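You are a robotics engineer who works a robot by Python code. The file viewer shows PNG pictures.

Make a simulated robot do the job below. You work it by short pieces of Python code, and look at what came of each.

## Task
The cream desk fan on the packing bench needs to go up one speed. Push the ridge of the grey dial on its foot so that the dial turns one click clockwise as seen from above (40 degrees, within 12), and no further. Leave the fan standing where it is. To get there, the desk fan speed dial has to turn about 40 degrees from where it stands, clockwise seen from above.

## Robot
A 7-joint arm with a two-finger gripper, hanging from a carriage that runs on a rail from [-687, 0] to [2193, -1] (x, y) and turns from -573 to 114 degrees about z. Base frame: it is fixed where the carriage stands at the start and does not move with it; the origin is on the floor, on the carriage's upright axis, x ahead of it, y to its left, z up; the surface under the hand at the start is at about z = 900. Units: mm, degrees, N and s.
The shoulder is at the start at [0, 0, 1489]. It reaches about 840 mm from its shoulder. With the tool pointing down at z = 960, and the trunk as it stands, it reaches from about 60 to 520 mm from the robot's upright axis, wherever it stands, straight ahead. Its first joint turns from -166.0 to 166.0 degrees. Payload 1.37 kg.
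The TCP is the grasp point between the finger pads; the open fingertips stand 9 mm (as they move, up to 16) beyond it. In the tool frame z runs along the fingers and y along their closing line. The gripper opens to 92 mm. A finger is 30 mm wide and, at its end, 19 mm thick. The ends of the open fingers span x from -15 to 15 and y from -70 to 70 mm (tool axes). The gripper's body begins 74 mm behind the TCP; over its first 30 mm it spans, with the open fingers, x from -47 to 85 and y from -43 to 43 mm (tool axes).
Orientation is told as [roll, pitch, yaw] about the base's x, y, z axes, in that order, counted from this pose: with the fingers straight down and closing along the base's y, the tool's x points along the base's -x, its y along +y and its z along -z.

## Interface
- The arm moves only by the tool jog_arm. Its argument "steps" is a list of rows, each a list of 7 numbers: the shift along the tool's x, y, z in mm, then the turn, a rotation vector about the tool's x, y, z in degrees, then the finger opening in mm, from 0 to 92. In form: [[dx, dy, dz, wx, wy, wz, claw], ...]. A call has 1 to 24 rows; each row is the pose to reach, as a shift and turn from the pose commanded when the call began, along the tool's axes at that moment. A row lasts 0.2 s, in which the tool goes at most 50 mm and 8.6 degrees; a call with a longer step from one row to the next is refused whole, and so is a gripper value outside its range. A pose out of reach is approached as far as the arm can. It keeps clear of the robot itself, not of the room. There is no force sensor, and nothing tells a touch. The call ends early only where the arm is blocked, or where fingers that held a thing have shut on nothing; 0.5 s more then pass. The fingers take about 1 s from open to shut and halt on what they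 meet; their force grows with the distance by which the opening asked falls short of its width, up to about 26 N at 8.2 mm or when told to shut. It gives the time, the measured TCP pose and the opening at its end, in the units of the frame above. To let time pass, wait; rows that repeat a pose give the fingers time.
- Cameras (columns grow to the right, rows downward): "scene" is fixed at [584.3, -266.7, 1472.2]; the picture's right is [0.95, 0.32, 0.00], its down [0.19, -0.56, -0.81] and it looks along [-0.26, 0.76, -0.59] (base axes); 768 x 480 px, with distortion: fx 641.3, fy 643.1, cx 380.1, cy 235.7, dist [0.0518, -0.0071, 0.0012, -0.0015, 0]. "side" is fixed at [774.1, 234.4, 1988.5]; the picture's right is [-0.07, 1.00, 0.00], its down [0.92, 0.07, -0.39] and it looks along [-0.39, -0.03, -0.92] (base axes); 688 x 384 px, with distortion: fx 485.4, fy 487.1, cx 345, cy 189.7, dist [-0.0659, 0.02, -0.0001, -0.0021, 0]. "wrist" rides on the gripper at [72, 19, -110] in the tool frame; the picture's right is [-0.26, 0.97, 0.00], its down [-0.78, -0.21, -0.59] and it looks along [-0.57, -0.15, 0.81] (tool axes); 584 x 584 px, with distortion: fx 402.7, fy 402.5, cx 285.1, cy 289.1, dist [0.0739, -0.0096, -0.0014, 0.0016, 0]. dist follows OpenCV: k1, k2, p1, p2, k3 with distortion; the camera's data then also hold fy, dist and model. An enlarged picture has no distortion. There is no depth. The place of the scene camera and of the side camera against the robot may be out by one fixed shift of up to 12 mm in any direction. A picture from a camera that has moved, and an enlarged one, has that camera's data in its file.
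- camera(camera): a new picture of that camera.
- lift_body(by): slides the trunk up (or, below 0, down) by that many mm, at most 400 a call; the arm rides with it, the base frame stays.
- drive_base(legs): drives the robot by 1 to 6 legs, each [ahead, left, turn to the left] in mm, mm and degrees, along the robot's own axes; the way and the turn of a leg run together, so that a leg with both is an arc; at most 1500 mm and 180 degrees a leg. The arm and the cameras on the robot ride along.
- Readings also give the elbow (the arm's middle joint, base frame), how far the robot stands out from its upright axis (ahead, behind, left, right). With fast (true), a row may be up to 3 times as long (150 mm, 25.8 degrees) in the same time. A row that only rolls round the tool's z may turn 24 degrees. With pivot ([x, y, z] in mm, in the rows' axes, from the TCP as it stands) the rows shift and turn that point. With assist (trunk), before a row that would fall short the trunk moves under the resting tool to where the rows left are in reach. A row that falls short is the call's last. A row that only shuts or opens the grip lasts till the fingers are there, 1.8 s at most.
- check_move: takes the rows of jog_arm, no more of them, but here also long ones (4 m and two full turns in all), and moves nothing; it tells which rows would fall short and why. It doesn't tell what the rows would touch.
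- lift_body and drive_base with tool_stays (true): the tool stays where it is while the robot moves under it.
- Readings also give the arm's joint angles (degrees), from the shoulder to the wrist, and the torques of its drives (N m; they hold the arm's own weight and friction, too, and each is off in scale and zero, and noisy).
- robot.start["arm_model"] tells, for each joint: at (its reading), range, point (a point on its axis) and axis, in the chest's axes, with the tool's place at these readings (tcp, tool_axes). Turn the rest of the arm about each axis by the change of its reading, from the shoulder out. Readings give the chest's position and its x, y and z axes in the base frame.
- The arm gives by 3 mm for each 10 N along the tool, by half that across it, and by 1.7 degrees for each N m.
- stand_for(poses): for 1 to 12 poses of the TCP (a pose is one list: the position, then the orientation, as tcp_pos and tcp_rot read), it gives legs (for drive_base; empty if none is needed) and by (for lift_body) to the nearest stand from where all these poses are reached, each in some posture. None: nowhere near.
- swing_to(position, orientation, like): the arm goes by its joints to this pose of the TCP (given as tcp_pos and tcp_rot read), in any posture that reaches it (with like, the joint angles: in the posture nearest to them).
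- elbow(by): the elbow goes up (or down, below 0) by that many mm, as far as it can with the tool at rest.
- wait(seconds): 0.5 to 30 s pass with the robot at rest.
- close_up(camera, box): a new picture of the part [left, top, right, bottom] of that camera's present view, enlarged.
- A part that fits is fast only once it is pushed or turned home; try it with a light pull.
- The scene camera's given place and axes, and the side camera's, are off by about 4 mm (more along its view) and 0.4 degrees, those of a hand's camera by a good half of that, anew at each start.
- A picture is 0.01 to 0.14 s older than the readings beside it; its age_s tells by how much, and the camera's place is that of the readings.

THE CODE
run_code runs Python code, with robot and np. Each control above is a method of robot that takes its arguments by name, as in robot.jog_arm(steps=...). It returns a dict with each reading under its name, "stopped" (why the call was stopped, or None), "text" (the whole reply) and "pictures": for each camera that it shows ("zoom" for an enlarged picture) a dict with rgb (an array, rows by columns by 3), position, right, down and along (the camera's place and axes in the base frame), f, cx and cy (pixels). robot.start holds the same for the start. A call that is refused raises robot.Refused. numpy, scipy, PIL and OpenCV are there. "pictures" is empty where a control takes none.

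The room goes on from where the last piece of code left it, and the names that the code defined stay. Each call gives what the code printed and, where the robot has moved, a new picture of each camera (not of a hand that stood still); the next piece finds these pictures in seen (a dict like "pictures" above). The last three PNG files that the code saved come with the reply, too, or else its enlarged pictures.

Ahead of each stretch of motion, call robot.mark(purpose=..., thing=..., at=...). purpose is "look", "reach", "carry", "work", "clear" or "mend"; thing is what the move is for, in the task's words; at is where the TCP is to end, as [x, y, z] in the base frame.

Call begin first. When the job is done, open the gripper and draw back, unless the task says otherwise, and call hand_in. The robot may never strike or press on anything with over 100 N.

Request:
begin()

```text
The code runs in /workdir/runs/start0.
time: 0.0
tcp_pos: [241.6, 259.1, 1185.9]
tcp_rot: [0.0, 0.0, -0.1]
gripper_width: 91.9
joint angles: [-57.0, -32.4, 95.1, 52.5, 0.0, -115.2, 57.0]
joint torques: [-0.43, 8.77, 11.15, 6.66, -1.03, -0.03, 0.14]
elbow: [39.0, 61.5, 1316.5]
trunk travel left (down, up): [-528.0, 132.0]
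robot x, y, heading: [0.1, -3.9, 0.0]
stands out: [293.0, 123.0, 344.0, 153.0]
chest position: [1.0, 0.4, 1490.2]
chest axes: [[1.0, 0.0, 0.0], [0.0, 1.0, 0.0], [0.0, 0.0, 1.0]]
at 0 s; pictures: scene, wrist, side
```

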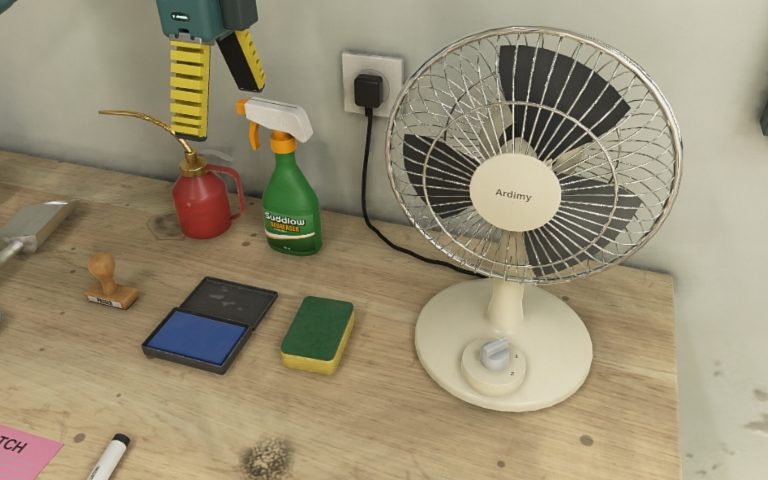

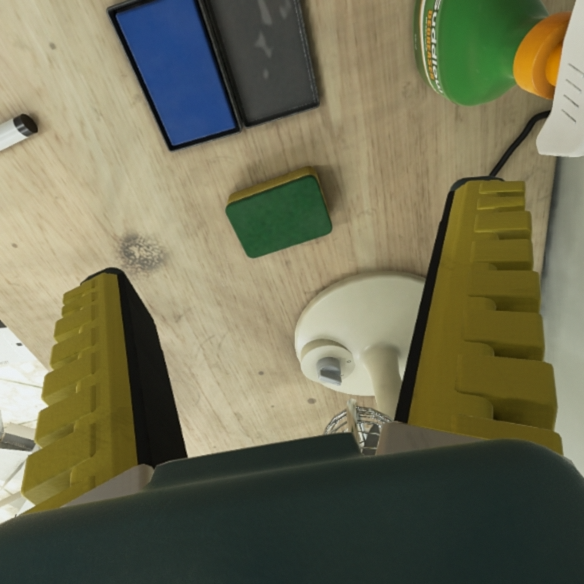

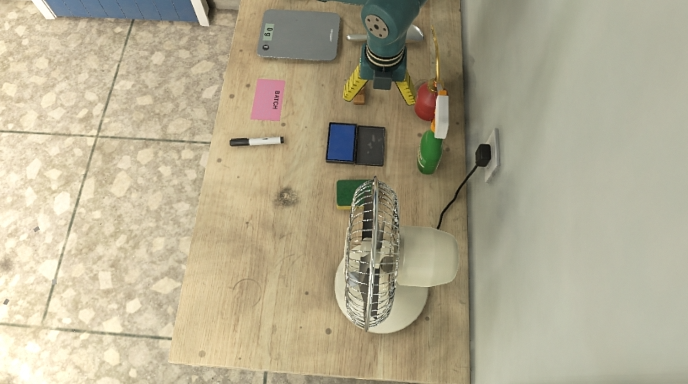

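```python
from PIL import Image
print(robot.start.keys())
print(robot.start['arm_model'])
for k,v in robot.start['pictures'].items():
    print(k,{a:b for a,b in v.items() if a!='rgb'})
z1=robot.close_up(camera='scene',box=[440,315,552,405])
z2=robot.close_up(camera='wrist',box=[280,315,380,415])
z3=robot.close_up(camera='side',box=[310,170,480,340])
for i,z in enumerate((z1,z2,z3)):
    p=z['pictures']['zoom']
    print({a:b for a,b in p.items() if a!='rgb'},p['rgb'].shape)
    Image.fromarray(p['rgb']).save(f'z{i}.png')
```

```text
dict_keys(['stopped', 'text', 'time', 'tcp_pos', 'tcp_rot', 'gripper_width', 'joint angles', 'joint torques', 'elbow', 'trunk travel left (down, up)', 'robot x, y, heading', 'stands out', 'chest position', 'chest axes', 'pictures', 'arm_model'])
{'at': [-57.04, -32.39, 95.11, 52.49, -0.02, -115.17, 57.03], 'range': [[-164.0, 164.0], [-66.0, 124.0], [-26.0, 95.0], [2.0, 147.0], [-164.0, 164.0], [-115.0, 115.0], [-172.0, 172.0]], 'point': [[0.0, 0.0, 98.3], [0.0, 0.0, 0.0], [-45.4, -70.1, -131.6], [38.7, 59.7, -171.9], [92.7, 142.9, -163.9], [240.8, 260.4, -79.5], [240.9, 260.5, -149.5]], 'axis': [[0.0, 0.0, -1.0], [0.839, -0.5441, 0.0], [0.839, -0.5441, 0.0], [0.839, -0.5441, 0.0], [0.4922, 0.7591, 0.426], [0.839, -0.5442, 0.0003], [0.0007, 0.0006, -1.0]], 'slides': [False, False, False, False, False, False, False], 'tcp': [241.0, 260.5, -302.5], 'tool_axes': [[-1.0, -0.0001, -0.0007], [-0.0001, 1.0, 0.0006], [0.0007, 0.0006, -1.0]]}
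scene {'position': array([ 584.3, -266.7, 1472.2]), 'right': array([0.9471, 0.321 , 0.    ]), 'down': array([ 0.1898, -0.5601, -0.8064]), 'along': array([-0.2588,  0.7637, -0.5914]), 'f': 641.3, 'cx': 380.1, 'cy': 235.7, 'fy': 643.1, 'dist': array([ 0.0518, -0.0071,  0.0012, -0.0015,  0.    ]), 'model': 'radial', 'age_s': 0.045}
wrist {'position': array([ 169.7,  281.3, 1297.6]), 'right': array([0.2625, 0.9649, 0.0013]), 'down': array([ 0.7792, -0.2129,  0.5895]), 'along': array([ 0.5691, -0.1538, -0.8078]), 'f': 402.7, 'cx': 285.1, 'cy': 289.1, 'fy': 402.5, 'dist': array([ 0.0739, -0.0096, -0.0014,  0.0016,  0.    ]), 'model': 'radial', 'age_s': 0.04}
side {'position': array([ 774.1,  234.4, 1988.5]), 'right': array([-0.0721,  0.9974,  0.    ]), 'down': array([ 0.9201,  0.0665, -0.386 ]), 'along': array([-0.385 , -0.0278, -0.9225]), 'f': 485.4, 'cx': 345.0, 'cy': 189.7, 'fy': 487.1, 'dist': array([-0.0659,  0.02  , -0.0001, -0.0021,  0.    ]), 'model': 'radial', 'age_s': 0.066}
{'position': array([ 584.3, -266.7, 1472.2]), 'right': array([0.9471, 0.321 , 0.    ]), 'down': array([ 0.1898, -0.5601, -0.8064]), 'along': array([-0.2588,  0.7637, -0.5914]), 'f': 3445.8, 'cx': -236.7, 'cy': -423.1, 'age_s': 0.076} (480, 768, 3)
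{'position': array([ 169.8,  281.3, 1297.6]), 'right': array([0.2625, 0.9649, 0.0013]), 'down': array([ 0.7792, -0.2129,  0.5895]), 'along': array([ 0.5691, -0.1538, -0.8078]), 'f': 2361.8, 'cx': 30.2, 'cy': -151.2, 'age_s': 0.046} (584, 584, 3)
{'position': array([ 774.1,  234.4, 1988.5]), 'right': array([-0.0721,  0.9974,  0.    ]), 'down': array([ 0.9201,  0.0665, -0.386 ]), 'along': array([-0.385 , -0.0278, -0.9225]), 'f': 1082.8, 'cx': 230.4, 'cy': 43.9, 'age_s': 0.039} (382, 688, 3)
at 2 s; pictures: z0.png, z1.png, z2.png
```

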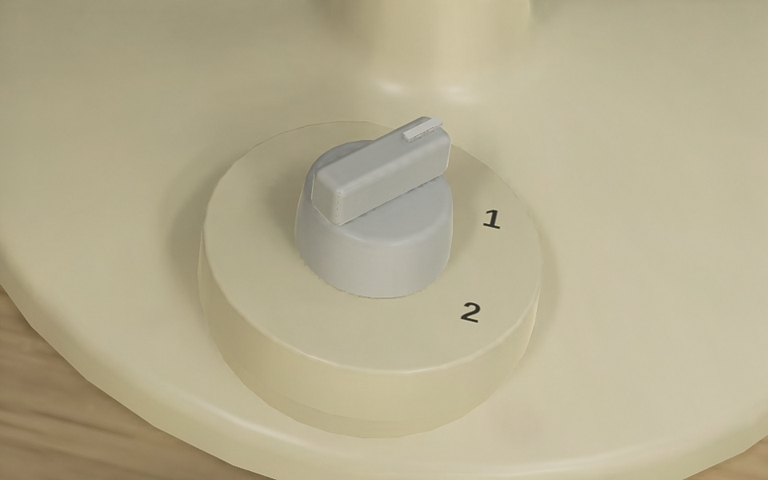

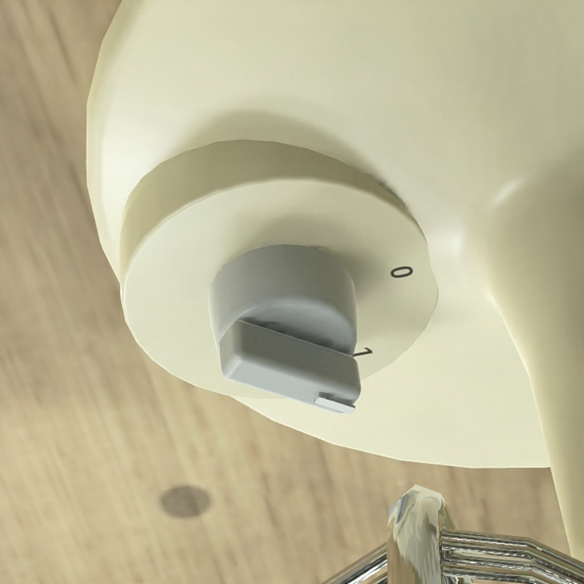

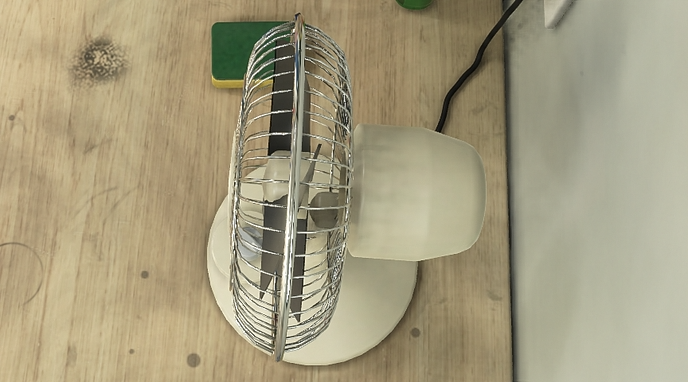

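```python
import cv2
S=z1['pictures']['zoom'];W=z2['pictures']['zoom'];D=z3['pictures']['zoom']
P0=robot.start['pictures']
def ray(p,u,v):
    fx=p['f'];fy=p.get('fy',fx)
    if 'dist' in p:
        K=np.array([[fx,0,p['cx']],[0,fy,p['cy']],[0,0,1]])
        x,y=cv2.undistortPoints(np.array([[[u,v]]],float),K,np.array(p['dist']))[0,0]
    else: x,y=(u-p['cx'])/fx,(v-p['cy'])/fy
    d=np.array(p['right'])*x+np.array(p['down'])*y+np.array(p['along'])
    return np.array(p['position'],float),d/np.linalg.norm(d)
def proj(p,X):
    X=np.atleast_2d(X)-p['position']
    c=np.stack([X@p['right'],X@p['down'],X@p['along']],1)
    fx=p['f'];fy=p.get('fy',fx)
    K=np.array([[fx,0,p['cx']],[0,fy,p['cy']],[0,0,1]])
    return cv2.projectPoints(c,np.zeros(3),np.zeros(3),K,np.array(p.get('dist',np.zeros(5)),float))[0][:,0]
def tri(*obs):
    A=np.zeros((3,3));b=np.zeros(3);rs=[ray(*o) for o in obs]
    for o,d in rs:
        M=np.eye(3)-np.outer(d,d);A+=M;b+=M@o
    X=np.linalg.solve(A,b)
    return X.round(1),[round(float(np.linalg.norm(np.cross(X-o,d))),1) for o,d in rs]
def onz(p,u,v,z):
    o,d=ray(p,u,v);return (o+d*(z-o[2])/d[2]).round(1)
print('1',tri((S,492,219),(W,363,352)))
print('mark tip',tri((S,440,120),(W,354,410)))
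print('mark in',tri((S,405,133),(W,316,401)))
print('ridge tail top',tri((S,328,182),(W,230,366)))
print('hub',tri((P0['scene'],514,193),(D,233,180)))
for z in (940,950,960,970):print(z,onz(S,440,120,z),onz(S,328,182,z),onz(W,354,410,z),onz(W,230,366,z))
z4=robot.close_up(camera='side',box=[335,255,385,295])
z5=robot.close_up(camera='scene',box=[370,10,700,420])
z6=robot.close_up(camera='scene',box=[468,330,524,380])
for i,z in enumerate((z4,z5,z6)):
    Image.fromarray(z['pictures']['zoom']['rgb']).save(f'z{i}.png')
```

```text
1 (array([567.8, 248.8, 946.2]), [0.2, 0.2])
mark tip (array([554.4, 246.3, 972.9]), [0.2, 0.2])
mark in (array([548.4, 239.4, 973.9]), [0.2, 0.2])
ridge tail top (array([536.3, 224.1, 971.1]), [0.0, 0.0])
hub (array([ 544.8,  220.2, 1169.8]), [2.0, 2.0])
940 [552.5 280.3 940. ] [533.3 254.6 940. ] [593.1 242.7 940. ] [571.3 218.7 940. ]
950 [553.1 270.  950. ] [534.2 244.8 950. ] [581.3 243.8 950. ] [560.1 220.4 950. ]
960 [553.7 259.7 960. ] [535.2 235.  960. ] [569.4 244.8 960. ] [548.9 222.2 960. ]
970 [554.3 249.5 970. ] [536.2 225.2 970. ] [557.6 245.9 970. ] [537.6 224.  970. ]
at 4 s; pictures: z0.png, z1.png, z2.png
```

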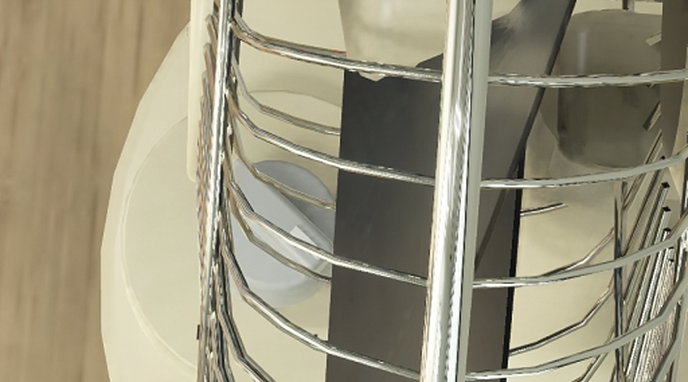

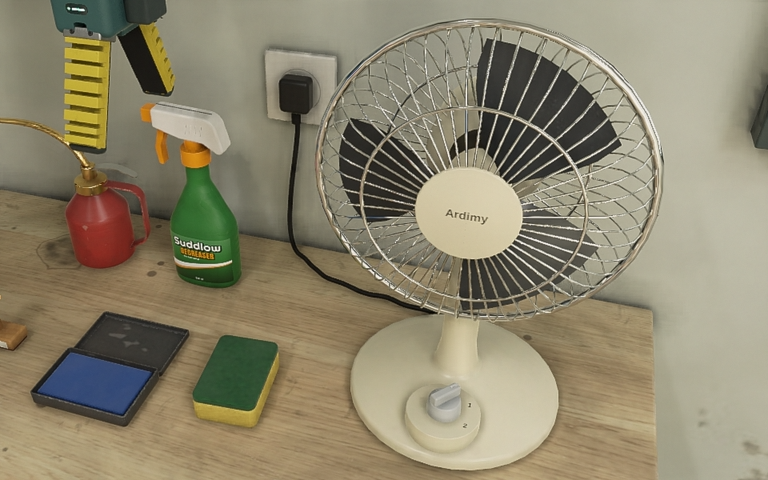

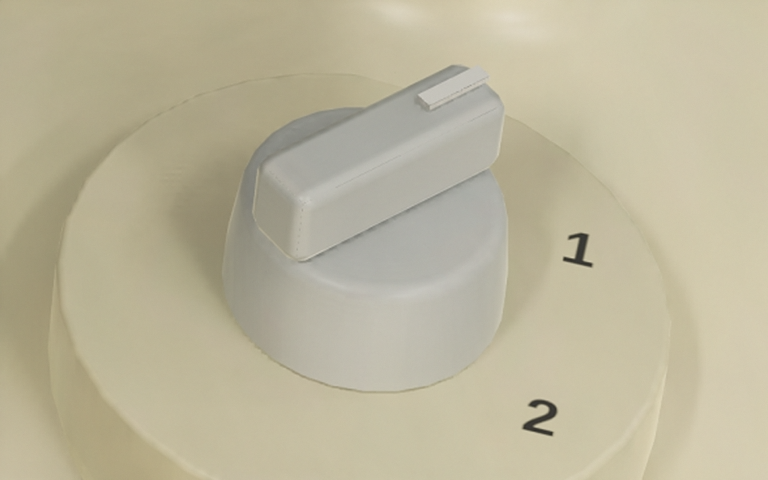

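```python
from scipy.optimize import least_squares
S2=z6['pictures']['zoom'];F=z5['pictures']['zoom'];D2=z4['pictures']['zoom']
print('0',onz(W,401,272,946),'1',onz(S,492,219,946),'2',onz(S,471,312,946))
def circ(pts):
    pts=np.array(pts)[:,:2]
    r=least_squares(lambda q:np.linalg.norm(pts-q[:2],axis=1)-q[2],[*pts.mean(0),20]);return r.x.round(1),r.fun.round(1)
print('boss S',circ([onz(S,u,v,946) for u,v in [(204,230),(230,165),(290,128),(340,121),(510,190),(541,260),(510,330),(450,363),(390,371),(300,352),(230,298)]]))
print('boss W',circ([onz(W,u,v,946) for u,v in [(124,295),(160,230),(230,188),(300,178),(380,198),(425,240),(438,290),(410,345),(170,372)]]))
print('knob base S2',circ([onz(S2,u,v,946) for u,v in [(223,285),(250,340),(310,380),(380,392),(450,376),(495,332)]]))
print('knob top S2',circ([onz(S2,u,v,960) for u,v in [(243,185),(275,130),(340,108),(505,200),(480,257),(400,288),(330,277)]]))
for n,(u,v) in dict(a=(258,167),b=(302,200),c=(503,103),d=(457,65)).items():print(n,onz(S2,u,v,971))
for n,(u,v) in dict(a=(254,220),b=(301,261),c=(497,165)).items():print(n,onz(S2,u,v,961))
print('mark',onz(S2,423,98,973),onz(S2,481,71,973),'side',onz(D2,297,232,973),onz(D2,325,263,973))
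print('markin 3',tri((S2,423,98),(D2,297,232)),tri((W,316,401),(D2,297,232)))
# cage rim
rim=[(317,170),(340,85),(400,35),(480,19),(560,34),(630,90),(662,175),(645,245),(580,305),(500,320),(420,305),(350,250)]
rimD=[(299,15),(298,80),(296,150),(291,220),(285,290),(279,358)]
def res(q):
    c=q[:3];n=np.array([np.sin(q[3]),-np.cos(q[3]),np.tan(q[4])]);n/=np.linalg.norm(n)
    a=np.cross(n,[0,0,1]);a/=np.linalg.norm(a);b=np.cross(n,a)
    t=np.linspace(0,2*np.pi,3000);X=c+q[5]*(np.outer(np.cos(t),a)+np.outer(np.sin(t),b))
    o=[]
    for p,L in((F,rim),(D,rimD)):
        uv=proj(p,X)
        o+=[np.linalg.norm(uv-x,axis=1).min() for x in L]
    return o
r=least_squares(res,[545,260,1170,0,0,135],x_scale=[1,1,1,.01,.01,1],diff_step=1e-3);print(r.x,np.round(r.fun,1))
print('foot',circ([onz(F,u,v,905) for u,v in [(351,385),(375,432),(420,460),(470,468),(530,447),(558,400),(540,350)]]))
print('spray top',tri((P0['scene'],275,105),(P0['side'],442,115)))
print('table', onz(P0['side'],170,362,900),onz(P0['side'],236,10,900),onz(P0['side'],468,380,900))
print('sponge',onz(P0['scene'],318,328,925))
```

```text
0 [545.4 261.  946. ] 1 [567.9 249.2 946. ] 2 [567.9 222.8 946. ]
boss S (array([545.3, 235.2,  34.1]), array([-0.2, -0.2,  0.3,  0. , -0.1,  0.1, -0.2, -0.1,  0.1,  0.4, -0. ]))
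boss W (array([545. , 235.2,  33.4]), array([ 0.2, -0.8,  0. ,  0.5,  0.3, -0.3, -0.1, -0.2,  0.4]))
knob base S2 (array([545.4, 235.4,  15.6]), array([-0. , -0. ,  0.2, -0.1, -0.1,  0.1]))
knob top S2 (array([545.3, 236.4,  14.1]), array([ 0.5, -0.1, -0.4,  0.5, -0.2, -0.2, -0.1]))
a [533.2 225.7 971. ]
b [538.8 222.4 971. ]
c [557.2 244.2 971. ]
d [551.3 248.4 971. ]
a [533.4 227.4 961. ]
b [539.5 223.  961. ]
c [557.6 244.5 961. ]
mark [548.7 240.  973. ] [554.1 246.3 973. ] side [552.6 239.9 973. ] [559.  246.5 973. ]
markin 3 (array([550.5, 240.2, 972.2]), [1.9, 1.9]) (array([552. , 239.4, 970.7]), [0.5, 0.5])
[ 5.42999328e+02  2.64031244e+02  1.16805745e+03 -7.32837215e-03
 -1.55355952e-02  1.33472773e+02] [1.  0.3 1.  0.3 1.2 1.4 1.3 0.2 2.  0.7 0.4 1.8 1.  1.2 0.9 0.4 0.4 0.8]
foot (array([544.4, 317.5, 109.8]), array([-3.2,  0.4,  3.1,  2.4, -3.5, -3.3,  4. ]))
spray top (array([ 226.7,  396. , 1126.1]), [5.7, 5.7])
table [ 745.  -143.4  900. ] [-221.1 -155.1  900. ] [735.  493.1 900. ]
sponge [334.2 238.4 925. ]
at 4 s; pictures: none, as the robot has not moved
```

```python
za=robot.close_up(camera='scene',box=[140,0,300,150])
zb=robot.close_up(camera='side',box=[330,40,430,115])
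zc=robot.close_up(camera='side',box=[290,0,470,115])
for i,z in enumerate((za,zb,zc)):
    Image.fromarray(z['pictures']['zoom']['rgb']).save(f'z{i}.png')
```

```text
at 7 s; pictures: z0.png, z1.png, z2.png
```

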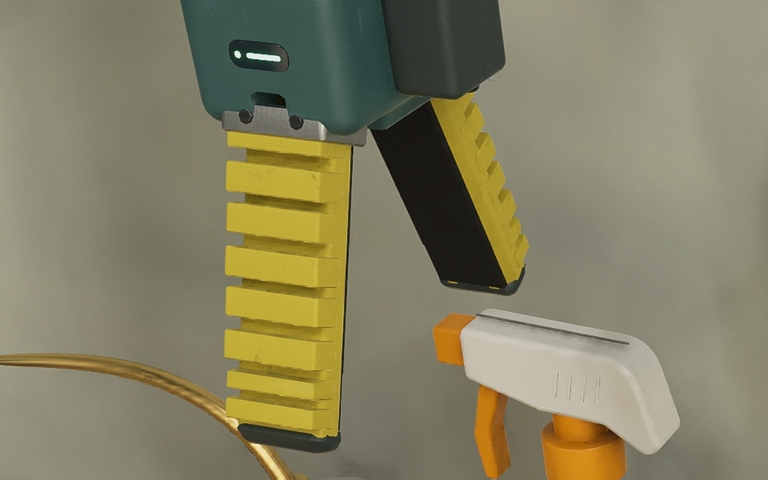

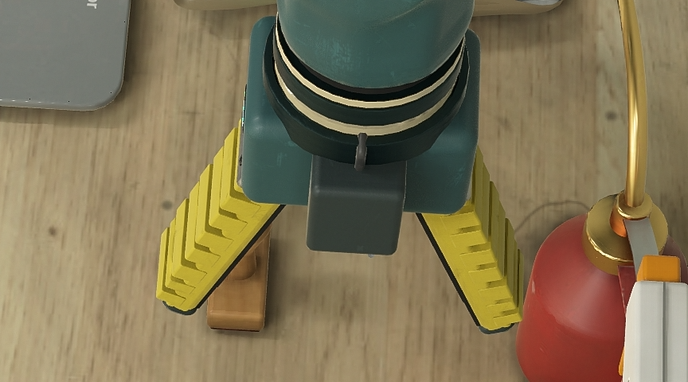

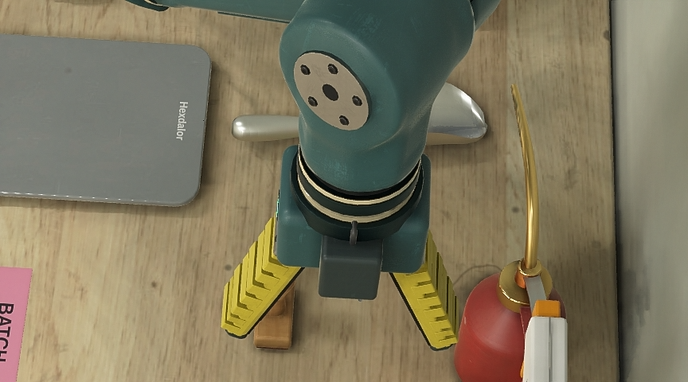

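```python
from scipy.spatial.transform import Rotation as Rot, Slerp
R0=np.diag([-1.,1,-1])
def Rof(rpy): return Rot.from_euler('xyz',rpy,degrees=True).as_matrix()@R0
def rpy(R): return Rot.from_matrix(R@R0.T).as_euler('xyz',degrees=True)
def az(a): return np.array([np.cos(np.radians(a)),np.sin(np.radians(a)),0])
ez=np.array([0,0,1.])
def toolR(a,t):
    z=az(a)*np.cos(np.radians(t))-ez*np.sin(np.radians(t));x=az(a+90);return np.stack([x,np.cross(z,x),z],1)
AM=robot.start['arm_model']
def fk(q,chest=np.array([1,.4,1490.2])):
    R=np.eye(3);p=np.zeros(3);pts=[]
    for i in range(7):
        a=np.array(AM['axis'][i]);c=np.array(AM['point'][i]);pts.append(R@c+p+chest)
        Ri=Rot.from_rotvec(a*np.radians(q[i]-AM['at'][i])).as_matrix()
        p=p+R@(c-Ri@c);R=R@Ri
    return R@np.array(AM['tcp'])+p+chest,R@np.array(AM['tool_axes']).T,np.array(pts)
C=np.array([545.3,235.3,0]);e=az(10);n=az(100)
RT=toolR(10,12);print(rpy(RT))
p0=np.array(robot.start['tcp_pos']);Rs=Rof(robot.start['tcp_rot'])
def rows(poses,pc,Rc):
    return [[*(Rc.T@(p-pc)).round(2),*Rot.from_matrix(Rc.T@R).as_rotvec(degrees=True).round(3),g] for p,R,g in poses]
pB=C-50*e-42*n+ez*1000
pE=C-20*e-19.2*n+ez*984.4
print(pB,pE)
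def bez(P,s):
    P=[np.array(x,float) for x in P]
    while len(P)>1:P=[a*(1-s)+b*s for a,b in zip(P[:-1],P[1:])]
    return P[0]
sl=Slerp([0,1],Rot.from_matrix([Rs,RT]))
N=20
poses=[]
for i in range(1,N+1):
    u=i/N;s=u*u*(3-2*u)*.6+.4*u
    poses.append((bez([p0,[330,175,1040],pB],s),sl(s).as_matrix(),max(0,92*(1-u*2))))
print(robot.check_move(steps=rows(poses+[(pE,RT,0)],p0,Rs))['text'])
print(robot.stand_for(poses=[[*pB,*rpy(RT)],[*pE,*rpy(RT)]])['text'])
lo,hi=np.array(AM['range']).T
def ik(p,R,q0,chest=np.array([1,.4,1490.2])):
    q0=np.clip(q0,lo+.01,hi-.01)
    def f(q):
        a,b,_=fk(q,chest);return np.r_[a-p,Rot.from_matrix(b@R.T).as_rotvec(degrees=True)*4,(q-q0)*.05]
    r=least_squares(f,q0,bounds=(lo,hi));return r.x,np.abs(r.fun[:6]).max()
for dz in (0,-150):
    q=np.array(AM['at'])
    for k,(p,R,g) in enumerate(poses+[(pE,RT,0)]):
        ch=np.array([1,.4,1490.2+dz*min(1,k/10)])
        q,er=ik(p,R,q,ch)
        if k%2==0:print(p.round(),q.round(),round(er,1),fk(q,ch)[2][[3,5]].round().tolist())
```

```text
[ 7.80000000e+01 -1.27222187e-14 -8.00000000e+01]
[ 503.35283581  185.25566549 1000.        ] [528.93788995 212.91872759 984.4       ]
would fall short: row 17, 18, 19, 20, 21 (row 17: joint 7 at its end (1 is at the shoulder); short by 14.0 mm and 4.0 degrees; another posture of the arm reaches the last pose; with assist the robot looks for a place from which the rows are in reach)
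legs: []
by: -200.0
[ 246.  255. 1179.] [ -56.  -36.   95.   55.   -0. -112.   58.] 0.0 [[35.0, 51.0, 1313.0], [241.0, 249.0, 1402.0]]
[ 259.  244. 1159.] [ -54.  -43.   93.   62.   -1. -104.   60.] 0.0 [[22.0, 29.0, 1303.0], [238.0, 221.0, 1380.0]]
[ 279.  230. 1133.] [-50. -50.  89.  69.  -2. -92.  63.] 0.0 [[4.0, 4.0, 1291.0], [234.0, 187.0, 1348.0]]
[ 304.  216. 1106.] [-47. -55.  83.  73.  -3. -76.  68.] 0.0 [[-15.0, -16.0, 1280.0], [230.0, 155.0, 1307.0]]
[ 335.  204. 1079.] [-43. -55.  76.  73.  -5. -58.  74.] 0.0 [[-28.0, -27.0, 1268.0], [227.0, 129.0, 1259.0]]
[ 369.  194. 1055.] [-40. -50.  67.  69. -11. -41.  85.] 0.0 [[-31.0, -26.0, 1252.0], [229.0, 113.0, 1209.0]]
[ 404.  188. 1035.] [-37. -40.  54.  64. -25. -25. 105.] 0.0 [[-22.0, -17.0, 1228.0], [236.0, 110.0, 1159.0]]
[ 439.  185. 1019.] [-32. -21.  25.  68. -56. -14. 140.] 0.2 [[-7.0, -4.0, 1191.0], [250.0, 116.0, 1115.0]]
[ 471.  184. 1009.] [-27.   3. -12.  79. -83. -11. 172.] 11.4 [[16.0, 8.0, 1175.0], [271.0, 129.0, 1096.0]]
[ 495.  185. 1002.] [-27.   7. -13.  76. -79. -14. 172.] 31.7 [[36.0, 18.0, 1177.0], [292.0, 136.0, 1101.0]]
[529. 213. 984.] [-29.  15. -13.  66. -77. -15. 172.] 46.8 [[74.0, 40.0, 1186.0], [326.0, 163.0, 1101.0]]
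[ 246.  255. 1179.] [ -56.  -36.   95.   55.   -0. -112.   58.] 0.0 [[35.0, 51.0, 1313.0], [241.0, 249.0, 1402.0]]
[ 259.  244. 1159.] [ -54.  -42.   95.   63.   -1. -109.   60.] 0.0 [[26.0, 35.0, 1279.0], [238.0, 221.0, 1380.0]]
[ 279.  230. 1133.] [ -50.  -48.   94.   72.   -2. -101.   63.] 0.0 [[13.0, 15.0, 1242.0], [234.0, 187.0, 1348.0]]
[ 304.  216. 1106.] [-47. -54.  91.  80.  -3. -91.  67.] 0.0 [[-3.0, -3.0, 1204.0], [230.0, 155.0, 1307.0]]
[ 335.  204. 1079.] [-43. -57.  86.  86.  -5. -79.  72.] 0.0 [[-17.0, -16.0, 1166.0], [227.0, 129.0, 1259.0]]
[ 369.  194. 1055.] [-40. -57.  81.  87.  -8. -66.  80.] 0.0 [[-25.0, -21.0, 1127.0], [229.0, 113.0, 1209.0]]
[ 404.  188. 1035.] [-38. -52.  73.  83. -14. -49.  92.] 0.0 [[-27.0, -21.0, 1111.0], [236.0, 110.0, 1159.0]]
[ 439.  185. 1019.] [-36. -43.  62.  77. -26. -36. 109.] 0.0 [[-16.0, -12.0, 1091.0], [250.0, 117.0, 1115.0]]
[ 471.  184. 1009.] [-34. -31.  49.  73. -44. -27. 132.] 0.0 [[2.0, 1.0, 1069.0], [266.0, 129.0, 1079.0]]
[ 495.  185. 1002.] [-32. -19.  34.  72. -61. -23. 153.] 0.0 [[20.0, 12.0, 1052.0], [282.0, 142.0, 1054.0]]
[529. 213. 984.] [-31.  -5.  22.  65. -76. -22. 170.] 0.1 [[58.0, 35.0, 1046.0], [314.0, 175.0, 1031.0]]
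at 9 s; pictures: scene, wrist, side
```

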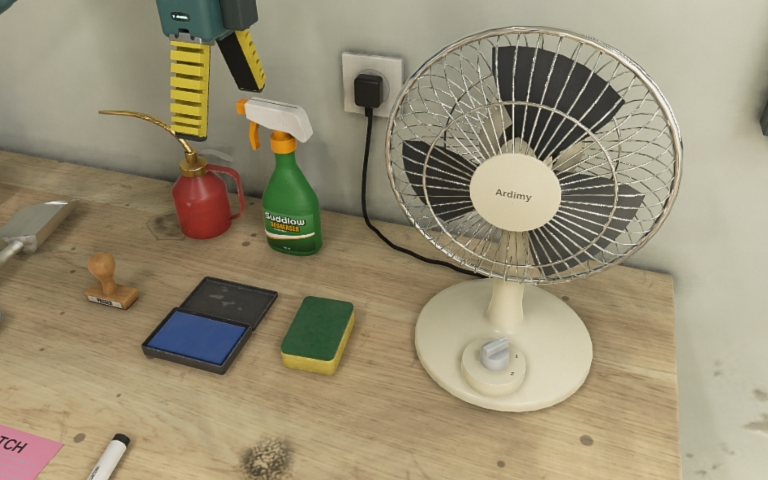

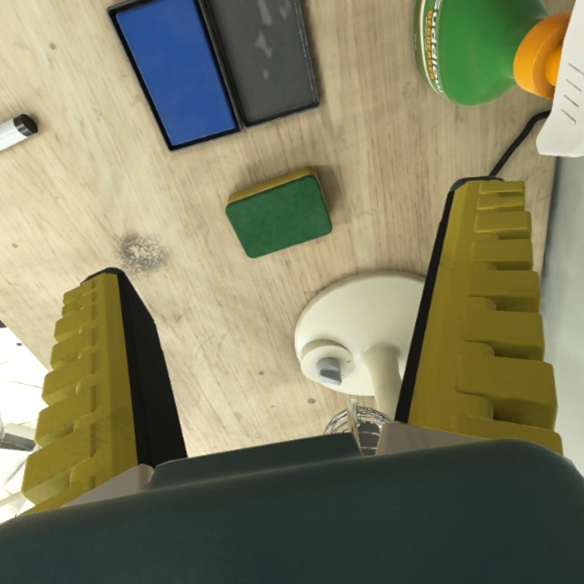

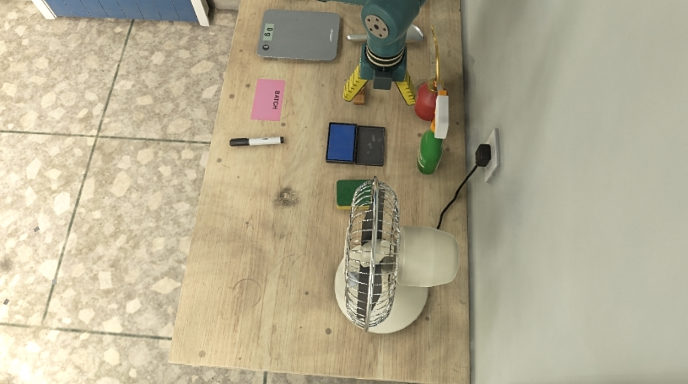

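```python
sc,wr,sd=P0['scene'],P0['wrist'],P0['side']
print('spray collar',tri((sc,284,143),(wr,545,55)),'nozzle',tri((sc,240,106),(sd,443,92)),'back',tri((sc,308,135),(wr,545,150)))
print('spray body front',onz(wr,415,30,905),onz(wr,430,60,930))
print('oil cap',tri((sc,192,162),(sd,435,88)),'spout',tri((sc,100,112),(sd,437,32)),'stamp',onz(sc,102,262,960))
def cage_pts():
    o=[]
    for r,y in [(0,219),(40,219),(80,222),(100,226),(115,233),(127,245),(136,260),(136,268),(127,285),(110,300),(80,308)]:
        for t in np.linspace(0,2*np.pi,120):o.append([543+r*np.cos(t),y,1168+r*np.sin(t)])
    return np.array(o)
CG=cage_pts()
def boxd(X,lo_,hi_): return np.linalg.norm(np.maximum(np.maximum(np.array(lo_)-X,X-np.array(hi_)),0),axis=1).min()
def clear(p,R,G=CG):
    X=(G-p)@R
    return [round(boxd(X,*b)) for b in [([-15,-25,-74],[15,25,16]),([-47,-43,-104],[85,43,-74]),([30,-10,-140],[95,45,-95])]]
for a,t,dz in [(22,16,-170),(22,18,-150),(25,16,-160),(20,15,-180)]:
    RT=toolR(a,t);pB=C-50*az(a)-42*az(a+90)+ez*1000;pE=C-17*e-21*n+ez*985
    sl=Slerp([0,1],Rot.from_matrix([Rs,RT]));q=np.array(AM['at']);ch=np.array([1,.4,1490.2+dz])
    print(a,t,dz,clear(pE,RT))
    for s in np.linspace(0,1,21):
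        p=bez([p0+ez*dz,[350,175,1020],pB],s);q,er=ik(p,sl(s).as_matrix(),q,ch)
    print(q.round());q,er=ik(pE,RT,q,ch);print(q.round(),er,fk(q,ch)[2].round().tolist())
```

```text
spray collar (array([ 229.2,  390.9, 1077.9]), [2.0, 2.0]) nozzle (array([ 168.7,  401.1, 1116.3]), [0.8, 0.8]) back (array([ 266.1,  386.5, 1097.3]), [2.3, 2.3])
spray body front [225.6 374.3 905. ] [244.8 378.4 930. ]
oil cap (array([  84.1,  400.3, 1016.4]), [5.5, 5.5]) spout (array([ -41.7,  395. , 1072.9]), [9.2, 9.2]) stamp [ 44.7 228.8 960. ]
22 16 -170 [36, 17, 25]
[-27. -29.  58.  63. -15. -20. 106.]
[-30. -18.  48.  59. -27. -18. 118.] 0.07459114987640093 [[1.0, 0.0, 1418.0], [1.0, 0.0, 1320.0], [-40.0, -24.0, 1172.0], [55.0, 32.0, 1056.0], [135.0, 78.0, 1020.0], [334.0, 131.0, 1047.0], [396.0, 156.0, 1027.0]]
22 18 -150 [36, 14, 21]
[-27. -28.  58.  61. -15. -19. 106.]
[-30. -17.  47.  57. -27. -17. 118.] 0.0755831256057015 [[1.0, 0.0, 1438.0], [1.0, 0.0, 1340.0], [-38.0, -22.0, 1191.0], [57.0, 33.0, 1075.0], [136.0, 79.0, 1036.0], [336.0, 132.0, 1054.0], [397.0, 157.0, 1032.0]]
25 16 -160 [36, 20, 28]
[-25. -30.  63.  60.  -1. -19.  91.]
[-29. -20.  53.  56. -15. -15. 105.] 0.11366272514171463 [[1.0, 0.0, 1428.0], [1.0, 0.0, 1330.0], [-45.0, -25.0, 1183.0], [56.0, 31.0, 1072.0], [136.0, 76.0, 1035.0], [338.0, 121.0, 1047.0], [399.0, 149.0, 1027.0]]
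20 15 -180 [36, 17, 25]
[-28. -28.  55.  66. -24. -20. 115.]
[-31. -17.  45.  62. -34. -19. 125.] 0.05824692161167872 [[1.0, 0.0, 1408.0], [1.0, 0.0, 1310.0], [-37.0, -22.0, 1161.0], [54.0, 32.0, 1041.0], [134.0, 80.0, 1007.0], [330.0, 138.0, 1043.0], [393.0, 161.0, 1025.0]]
at 9 s; pictures: none, as the robot has not moved
```

```python
RT=toolR(23,15);ea=az(23);na=az(113)
pB=C-45*ea-36*na+ez*994
robot.mark(purpose='reach',thing='ridge of the grey dial',at=pB.tolist())
r=robot.lift_body(by=-170);print(r['text'])
pc=np.array(r['tcp_pos']);Rc=Rof(r['tcp_rot'])
sl=Slerp([0,1],Rot.from_matrix([Rc,RT]));N=16;poses=[]
for i in range(1,N+1):
    u=i/N;s=u*u*(3-2*u)*.6+.4*u
    poses.append((bez([pc,[385,160,1005],pB],s),sl(min(s,1)).as_matrix(),max(0,92*(1-u*2))))
print([min(clear(p,R)) for p,R,g in poses])
st=rows(poses,pc,Rc)
ck=robot.check_move(steps=st);print(ck)
```

```text
time: 11.8
tcp_pos: [240.4, 260.7, 1018.2]
tcp_rot: [0.0, 0.0, -0.1]
gripper_width: 91.9
joint angles: [-57.0, -32.1, 94.2, 53.2, 0.0, -115.2, 57.0]
joint torques: [-0.57, 8.7, 10.96, 6.4, -1.02, 0.07, 0.15]
elbow: [37.5, 60.7, 1147.7]
trunk travel left (down, up): [-358.0, 302.0]
robot x, y, heading: [0.1, -3.9, 0.0]
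stands out: [293.0, 123.0, 344.0, 152.0]
chest position: [0.9, 1.1, 1321.4]
chest axes: [[1.0, 0.0, 0.0], [0.0, 1.0, 0.0], [0.0, 0.0, 1.0]]
[116, 105, 92, 82, 75, 73, 75, 80, 78, 72, 64, 57, 52, 46, 38, 32]
{'stopped': None, 'text': 'every row is in reach', 'every row is in reach': '', 'pictures': {}}
at 12 s; pictures: scene, wrist, side
```

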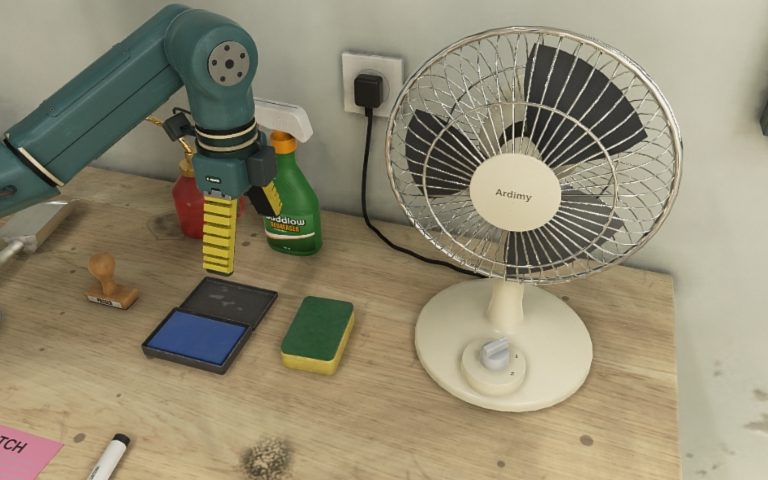

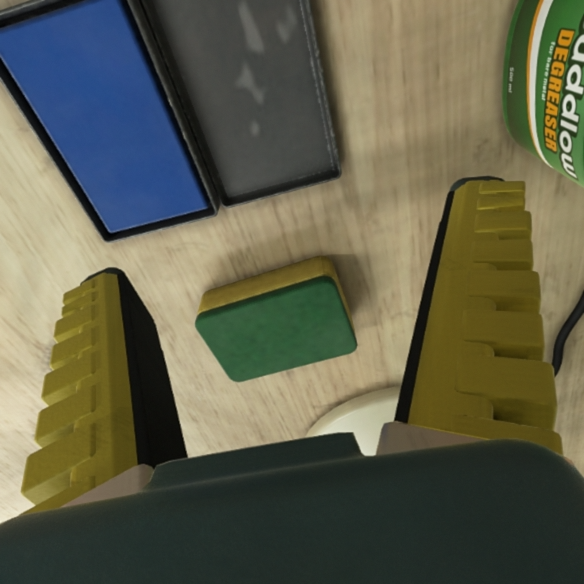

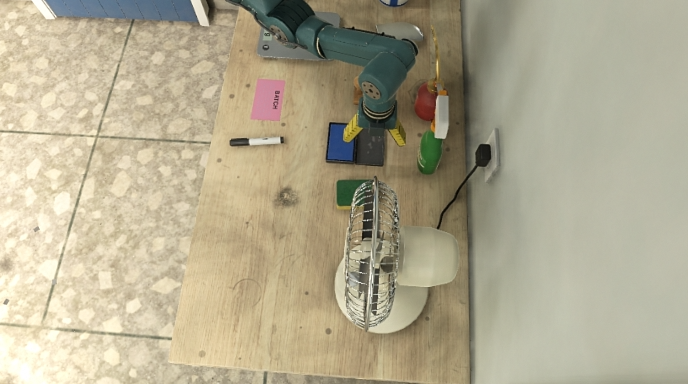

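```python
r=robot.jog_arm(steps=st);print(r['text']);print(pB,rpy(RT))
w1=robot.close_up(camera='wrist',box=[170,100,370,300])['pictures']['zoom']
s1=robot.close_up(camera='scene',box=[420,315,552,405])['pictures']['zoom']
d1=robot.close_up(camera='side',box=[310,230,390,295])['pictures']['zoom']
for i,z in enumerate((w1,s1,d1)):Image.fromarray(z['rgb']).save(f'z{i}.png')
```

```text
time: 17.6
tcp_pos: [518.8, 185.3, 992.2]
tcp_rot: [75.0, 0.0, -66.6]
gripper_width: 0.0
joint angles: [-27.4, -27.4, 58.5, 60.5, -13.1, -17.1, 103.7]
joint torques: [0.0, 9.32, 10.94, 8.09, -1.17, 1.41, 0.1]
elbow: [35.7, 18.9, 1063.7]
joints allow a turn about the tool's z of: [70.0, -360.0]
trunk travel left (down, up): [-358.0, 302.0]
robot x, y, heading: [0.1, -3.9, 0.0]
stands out: [540.0, 145.0, 231.0, 107.0]
chest position: [0.1, 0.1, 1316.3]
chest axes: [[1.0, 0.0, 0.0], [0.0, 1.0, 0.0], [0.0, 0.0, 1.0]]
[517.94360222 184.57892449 994.        ] [ 75.   0. -67.]
at 18 s; pictures: scene, wrist, side, z0.png, z1.png, z2.png
```

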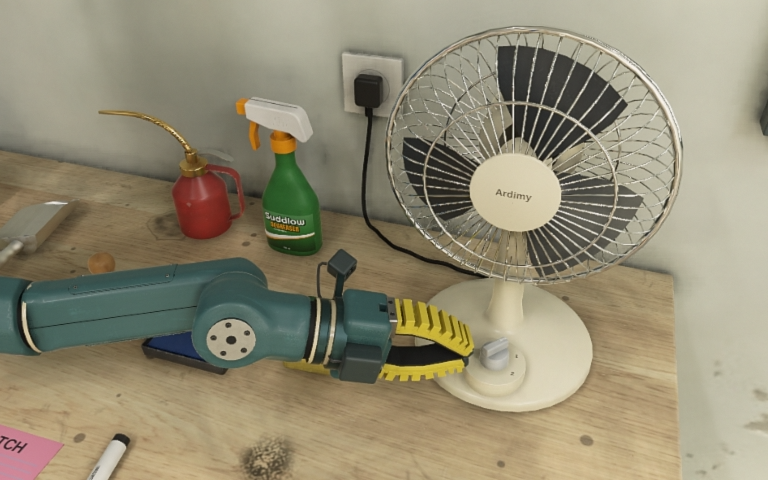

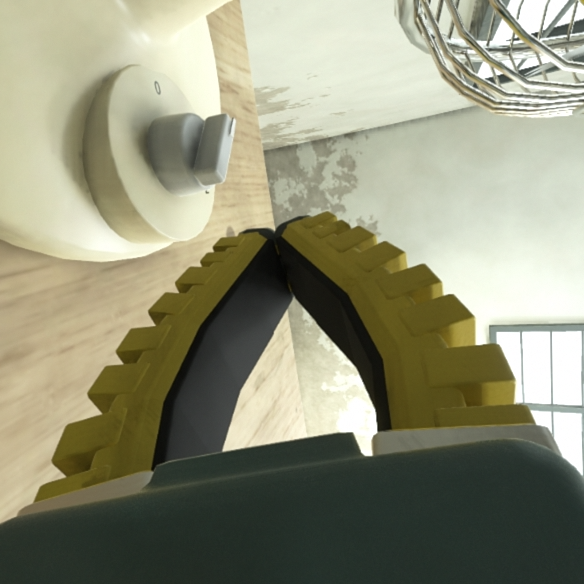

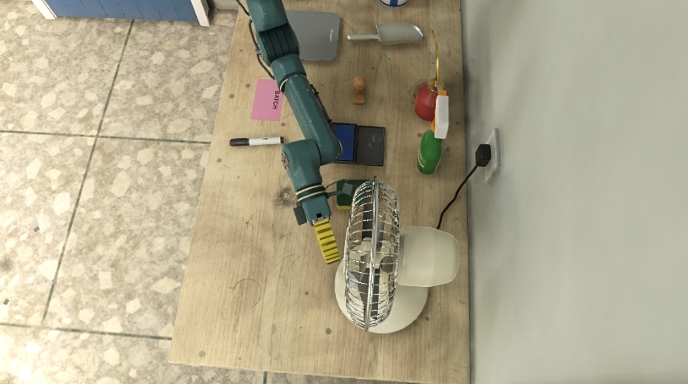

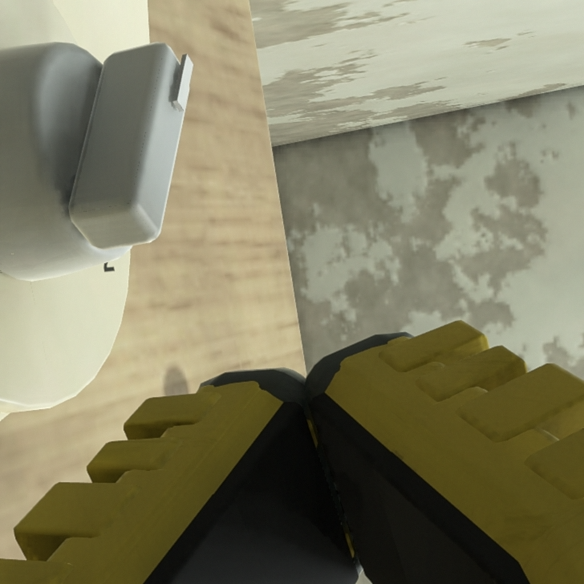

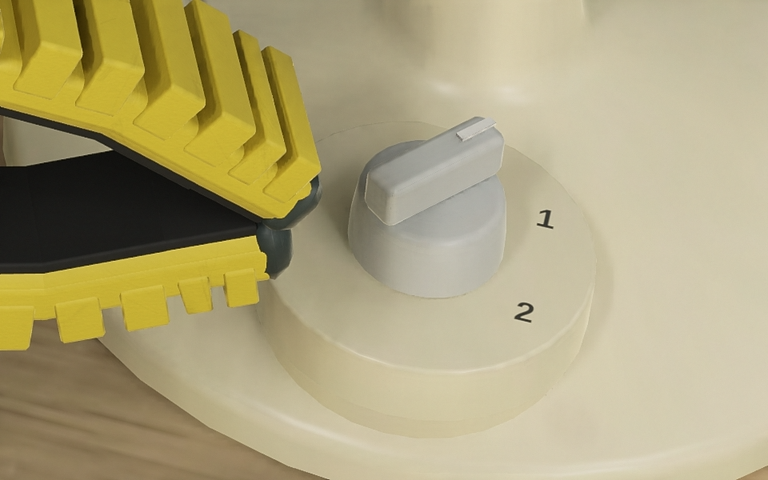

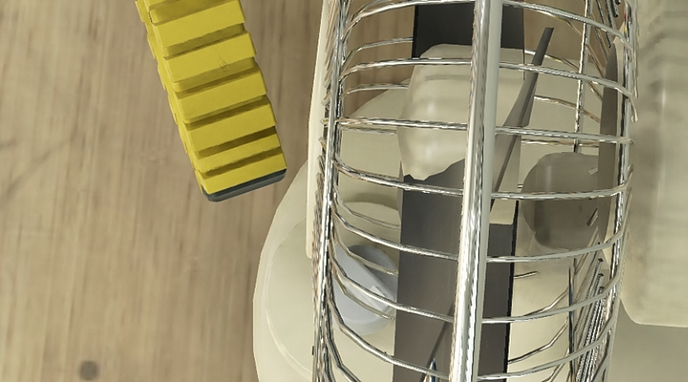

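```python
pm=np.array(r['tcp_pos']);Rm=Rof(r['tcp_rot']);wf=seen['wrist']
def ontool(p,u,v,x,pm,Rm):
    o,d=ray(p,u,v);o=Rm.T@(o-pm);d=Rm.T@d;X=o+d*(x-o[0])/d[0];return X.round(1),(Rm@X+pm).round(1)
print('cam in tool',Rm.T@(w1['position']-pm))
for nm,uv in dict(seam=(305,380),capmid=(265,369),capout=(222,373),capout2=(200,386),rib1f=(150,398),rib1b=(124,424),rib2f=(104,444),rib2b=(87,470),rib3f=(57,483),rib3b=(14,530),upcap=(400,333),uprib=(462,321)).items():print('w',nm,*ontool(w1,*uv,15,pm,Rm))
for nm,uv in dict(seam=(278,228),capout=(275,277),rib1f=(258,303),rib1b=(228,306),rib2f=(211,311),rib3f=(168,326),uprib=(320,170)).items():print('s',nm,*ontool(s1,*uv,-15,pm,Rm))
print('mark tip',tri((s1,492,122),(w1,189,59)),tri((W,354,410),(w1,189,59)))
print('mark in',tri((s1,459,134),(w1,179,106)))
print('tail top L',tri((s1,368,172),(w1,133,208)),'tail top R',tri((s1,390,190),(w1,156,238)))
print('tail bot L',tri((s1,365,203),(w1,70,208)),'tail bot R',tri((s1,389,225),(w1,97,247)))
print('0',onz(wf,157,88,946),tri((wf,157,88),(W,401,272)))
print('2',tri((w1,109,266),(s1,525,312)))
print('uprib corner',tri((s1,270,46),(w1,462,321)),tri((d1,286,167),(w1,462,321)))
for p in (s1,d1):print(proj(p,[pm+Rm@np.array(x) for x in [(15,0,8),(-15,0,8),(15,19,6),(-15,19,6)]]).round())
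```

```text
cam in tool [  72.9587683    19.64308055 -110.98967301]
w seam [15.   0.4  3.5] [516.  200.4 991.7]
w capmid [15.  -4.4  8.4] [519.3 201.9 985.8]
w capout [15.  -9.6 10.1] [519.5 202.  980.3]
w capout2 [ 15.  -12.1   8.2] [517.3 201.  978.4]
w rib1f [ 15.  -18.2   8.3] [515.9 200.4 972.5]
w rib1b [ 15.  -20.6   3.5] [511.1 198.3 971.4]
w rib2f [ 15.  -22.4   0. ] [507.5 196.8 970.6]
w rib2b [ 15.  -23.5  -4.8] [503.  194.8 970.7]
w rib3f [ 15.  -26.7  -6.1] [501.1 194.  968. ]
w rib3b [ 15.  -29.9 -13.5] [493.8 190.8 966.8]
w upcap [15.  11.3  9.1] [ 523.6  203.7 1000.7]
w uprib [15.  18.2  8.2] [ 524.5  204.1 1007.7]
s seam [-15.   14.5  -4.5] [ 524.2  171.3 1007.4]
s capout [-15.    2.1  -0.7] [524.7 171.5 994.4]
s rib1f [-15.   -5.1  -1.5] [522.2 170.4 987.6]
s rib1b [-15.   -6.9  -6.8] [517.1 168.2 987.3]
s rib2f [-15.   -8.7  -9.5] [514.3 167.  986.2]
s rib3f [-15.  -14.  -16.2] [507.1 163.9 982.9]
s uprib [-15.   30.1  -2. ] [ 530.1  173.9 1021.8]
mark tip (array([553.6, 244.4, 969.4]), [3.5, 3.5]) (array([569.9, 245. , 959.3]), [0.3, 0.3])
mark in (array([547.7, 238.1, 969.9]), [3.9, 3.9])
tail top L (array([532.2, 224.6, 968.3]), [3.1, 3.1]) tail top R (array([537.2, 221. , 968.2]), [3.3, 3.3])
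tail bot L (array([532.4, 225.7, 959. ]), [2.7, 2.7]) tail bot R (array([538. , 221. , 958.8]), [3.1, 3.1])
0 [536.3 254.4 946. ] (array([559.5, 260.8, 931.6]), [1.1, 1.1])
2 (array([566.7, 219.8, 944. ]), [3.8, 3.8])
uprib corner (array([ 513. ,  207. , 1012.8]), [3.1, 3.1]) (array([ 519.4,  205.2, 1008.9]), [0.8, 0.8])
[[284. 172.]
 [315. 290.]
 [308. 100.]
 [340. 218.]]
[[275. 181.]
 [196. 208.]
 [278. 175.]
 [197. 203.]]
at 18 s; pictures: none, as the robot has not moved
```

```python
w2=robot.close_up(camera='wrist',box=[70,55,265,250])['pictures']['zoom']
s2=robot.close_up(camera='scene',box=[420,305,530,385])['pictures']['zoom']
d2=robot.close_up(camera='side',box=[315,245,375,292])['pictures']['zoom']
for i,z in enumerate((w2,s2,d2)):
    im=Image.fromarray(z['rgb']);im.resize((im.width*2,im.height*2),Image.LANCZOS).save(f'z{i}.png')
```

```text
at 20 s; pictures: z0.png, z1.png, z2.png
```

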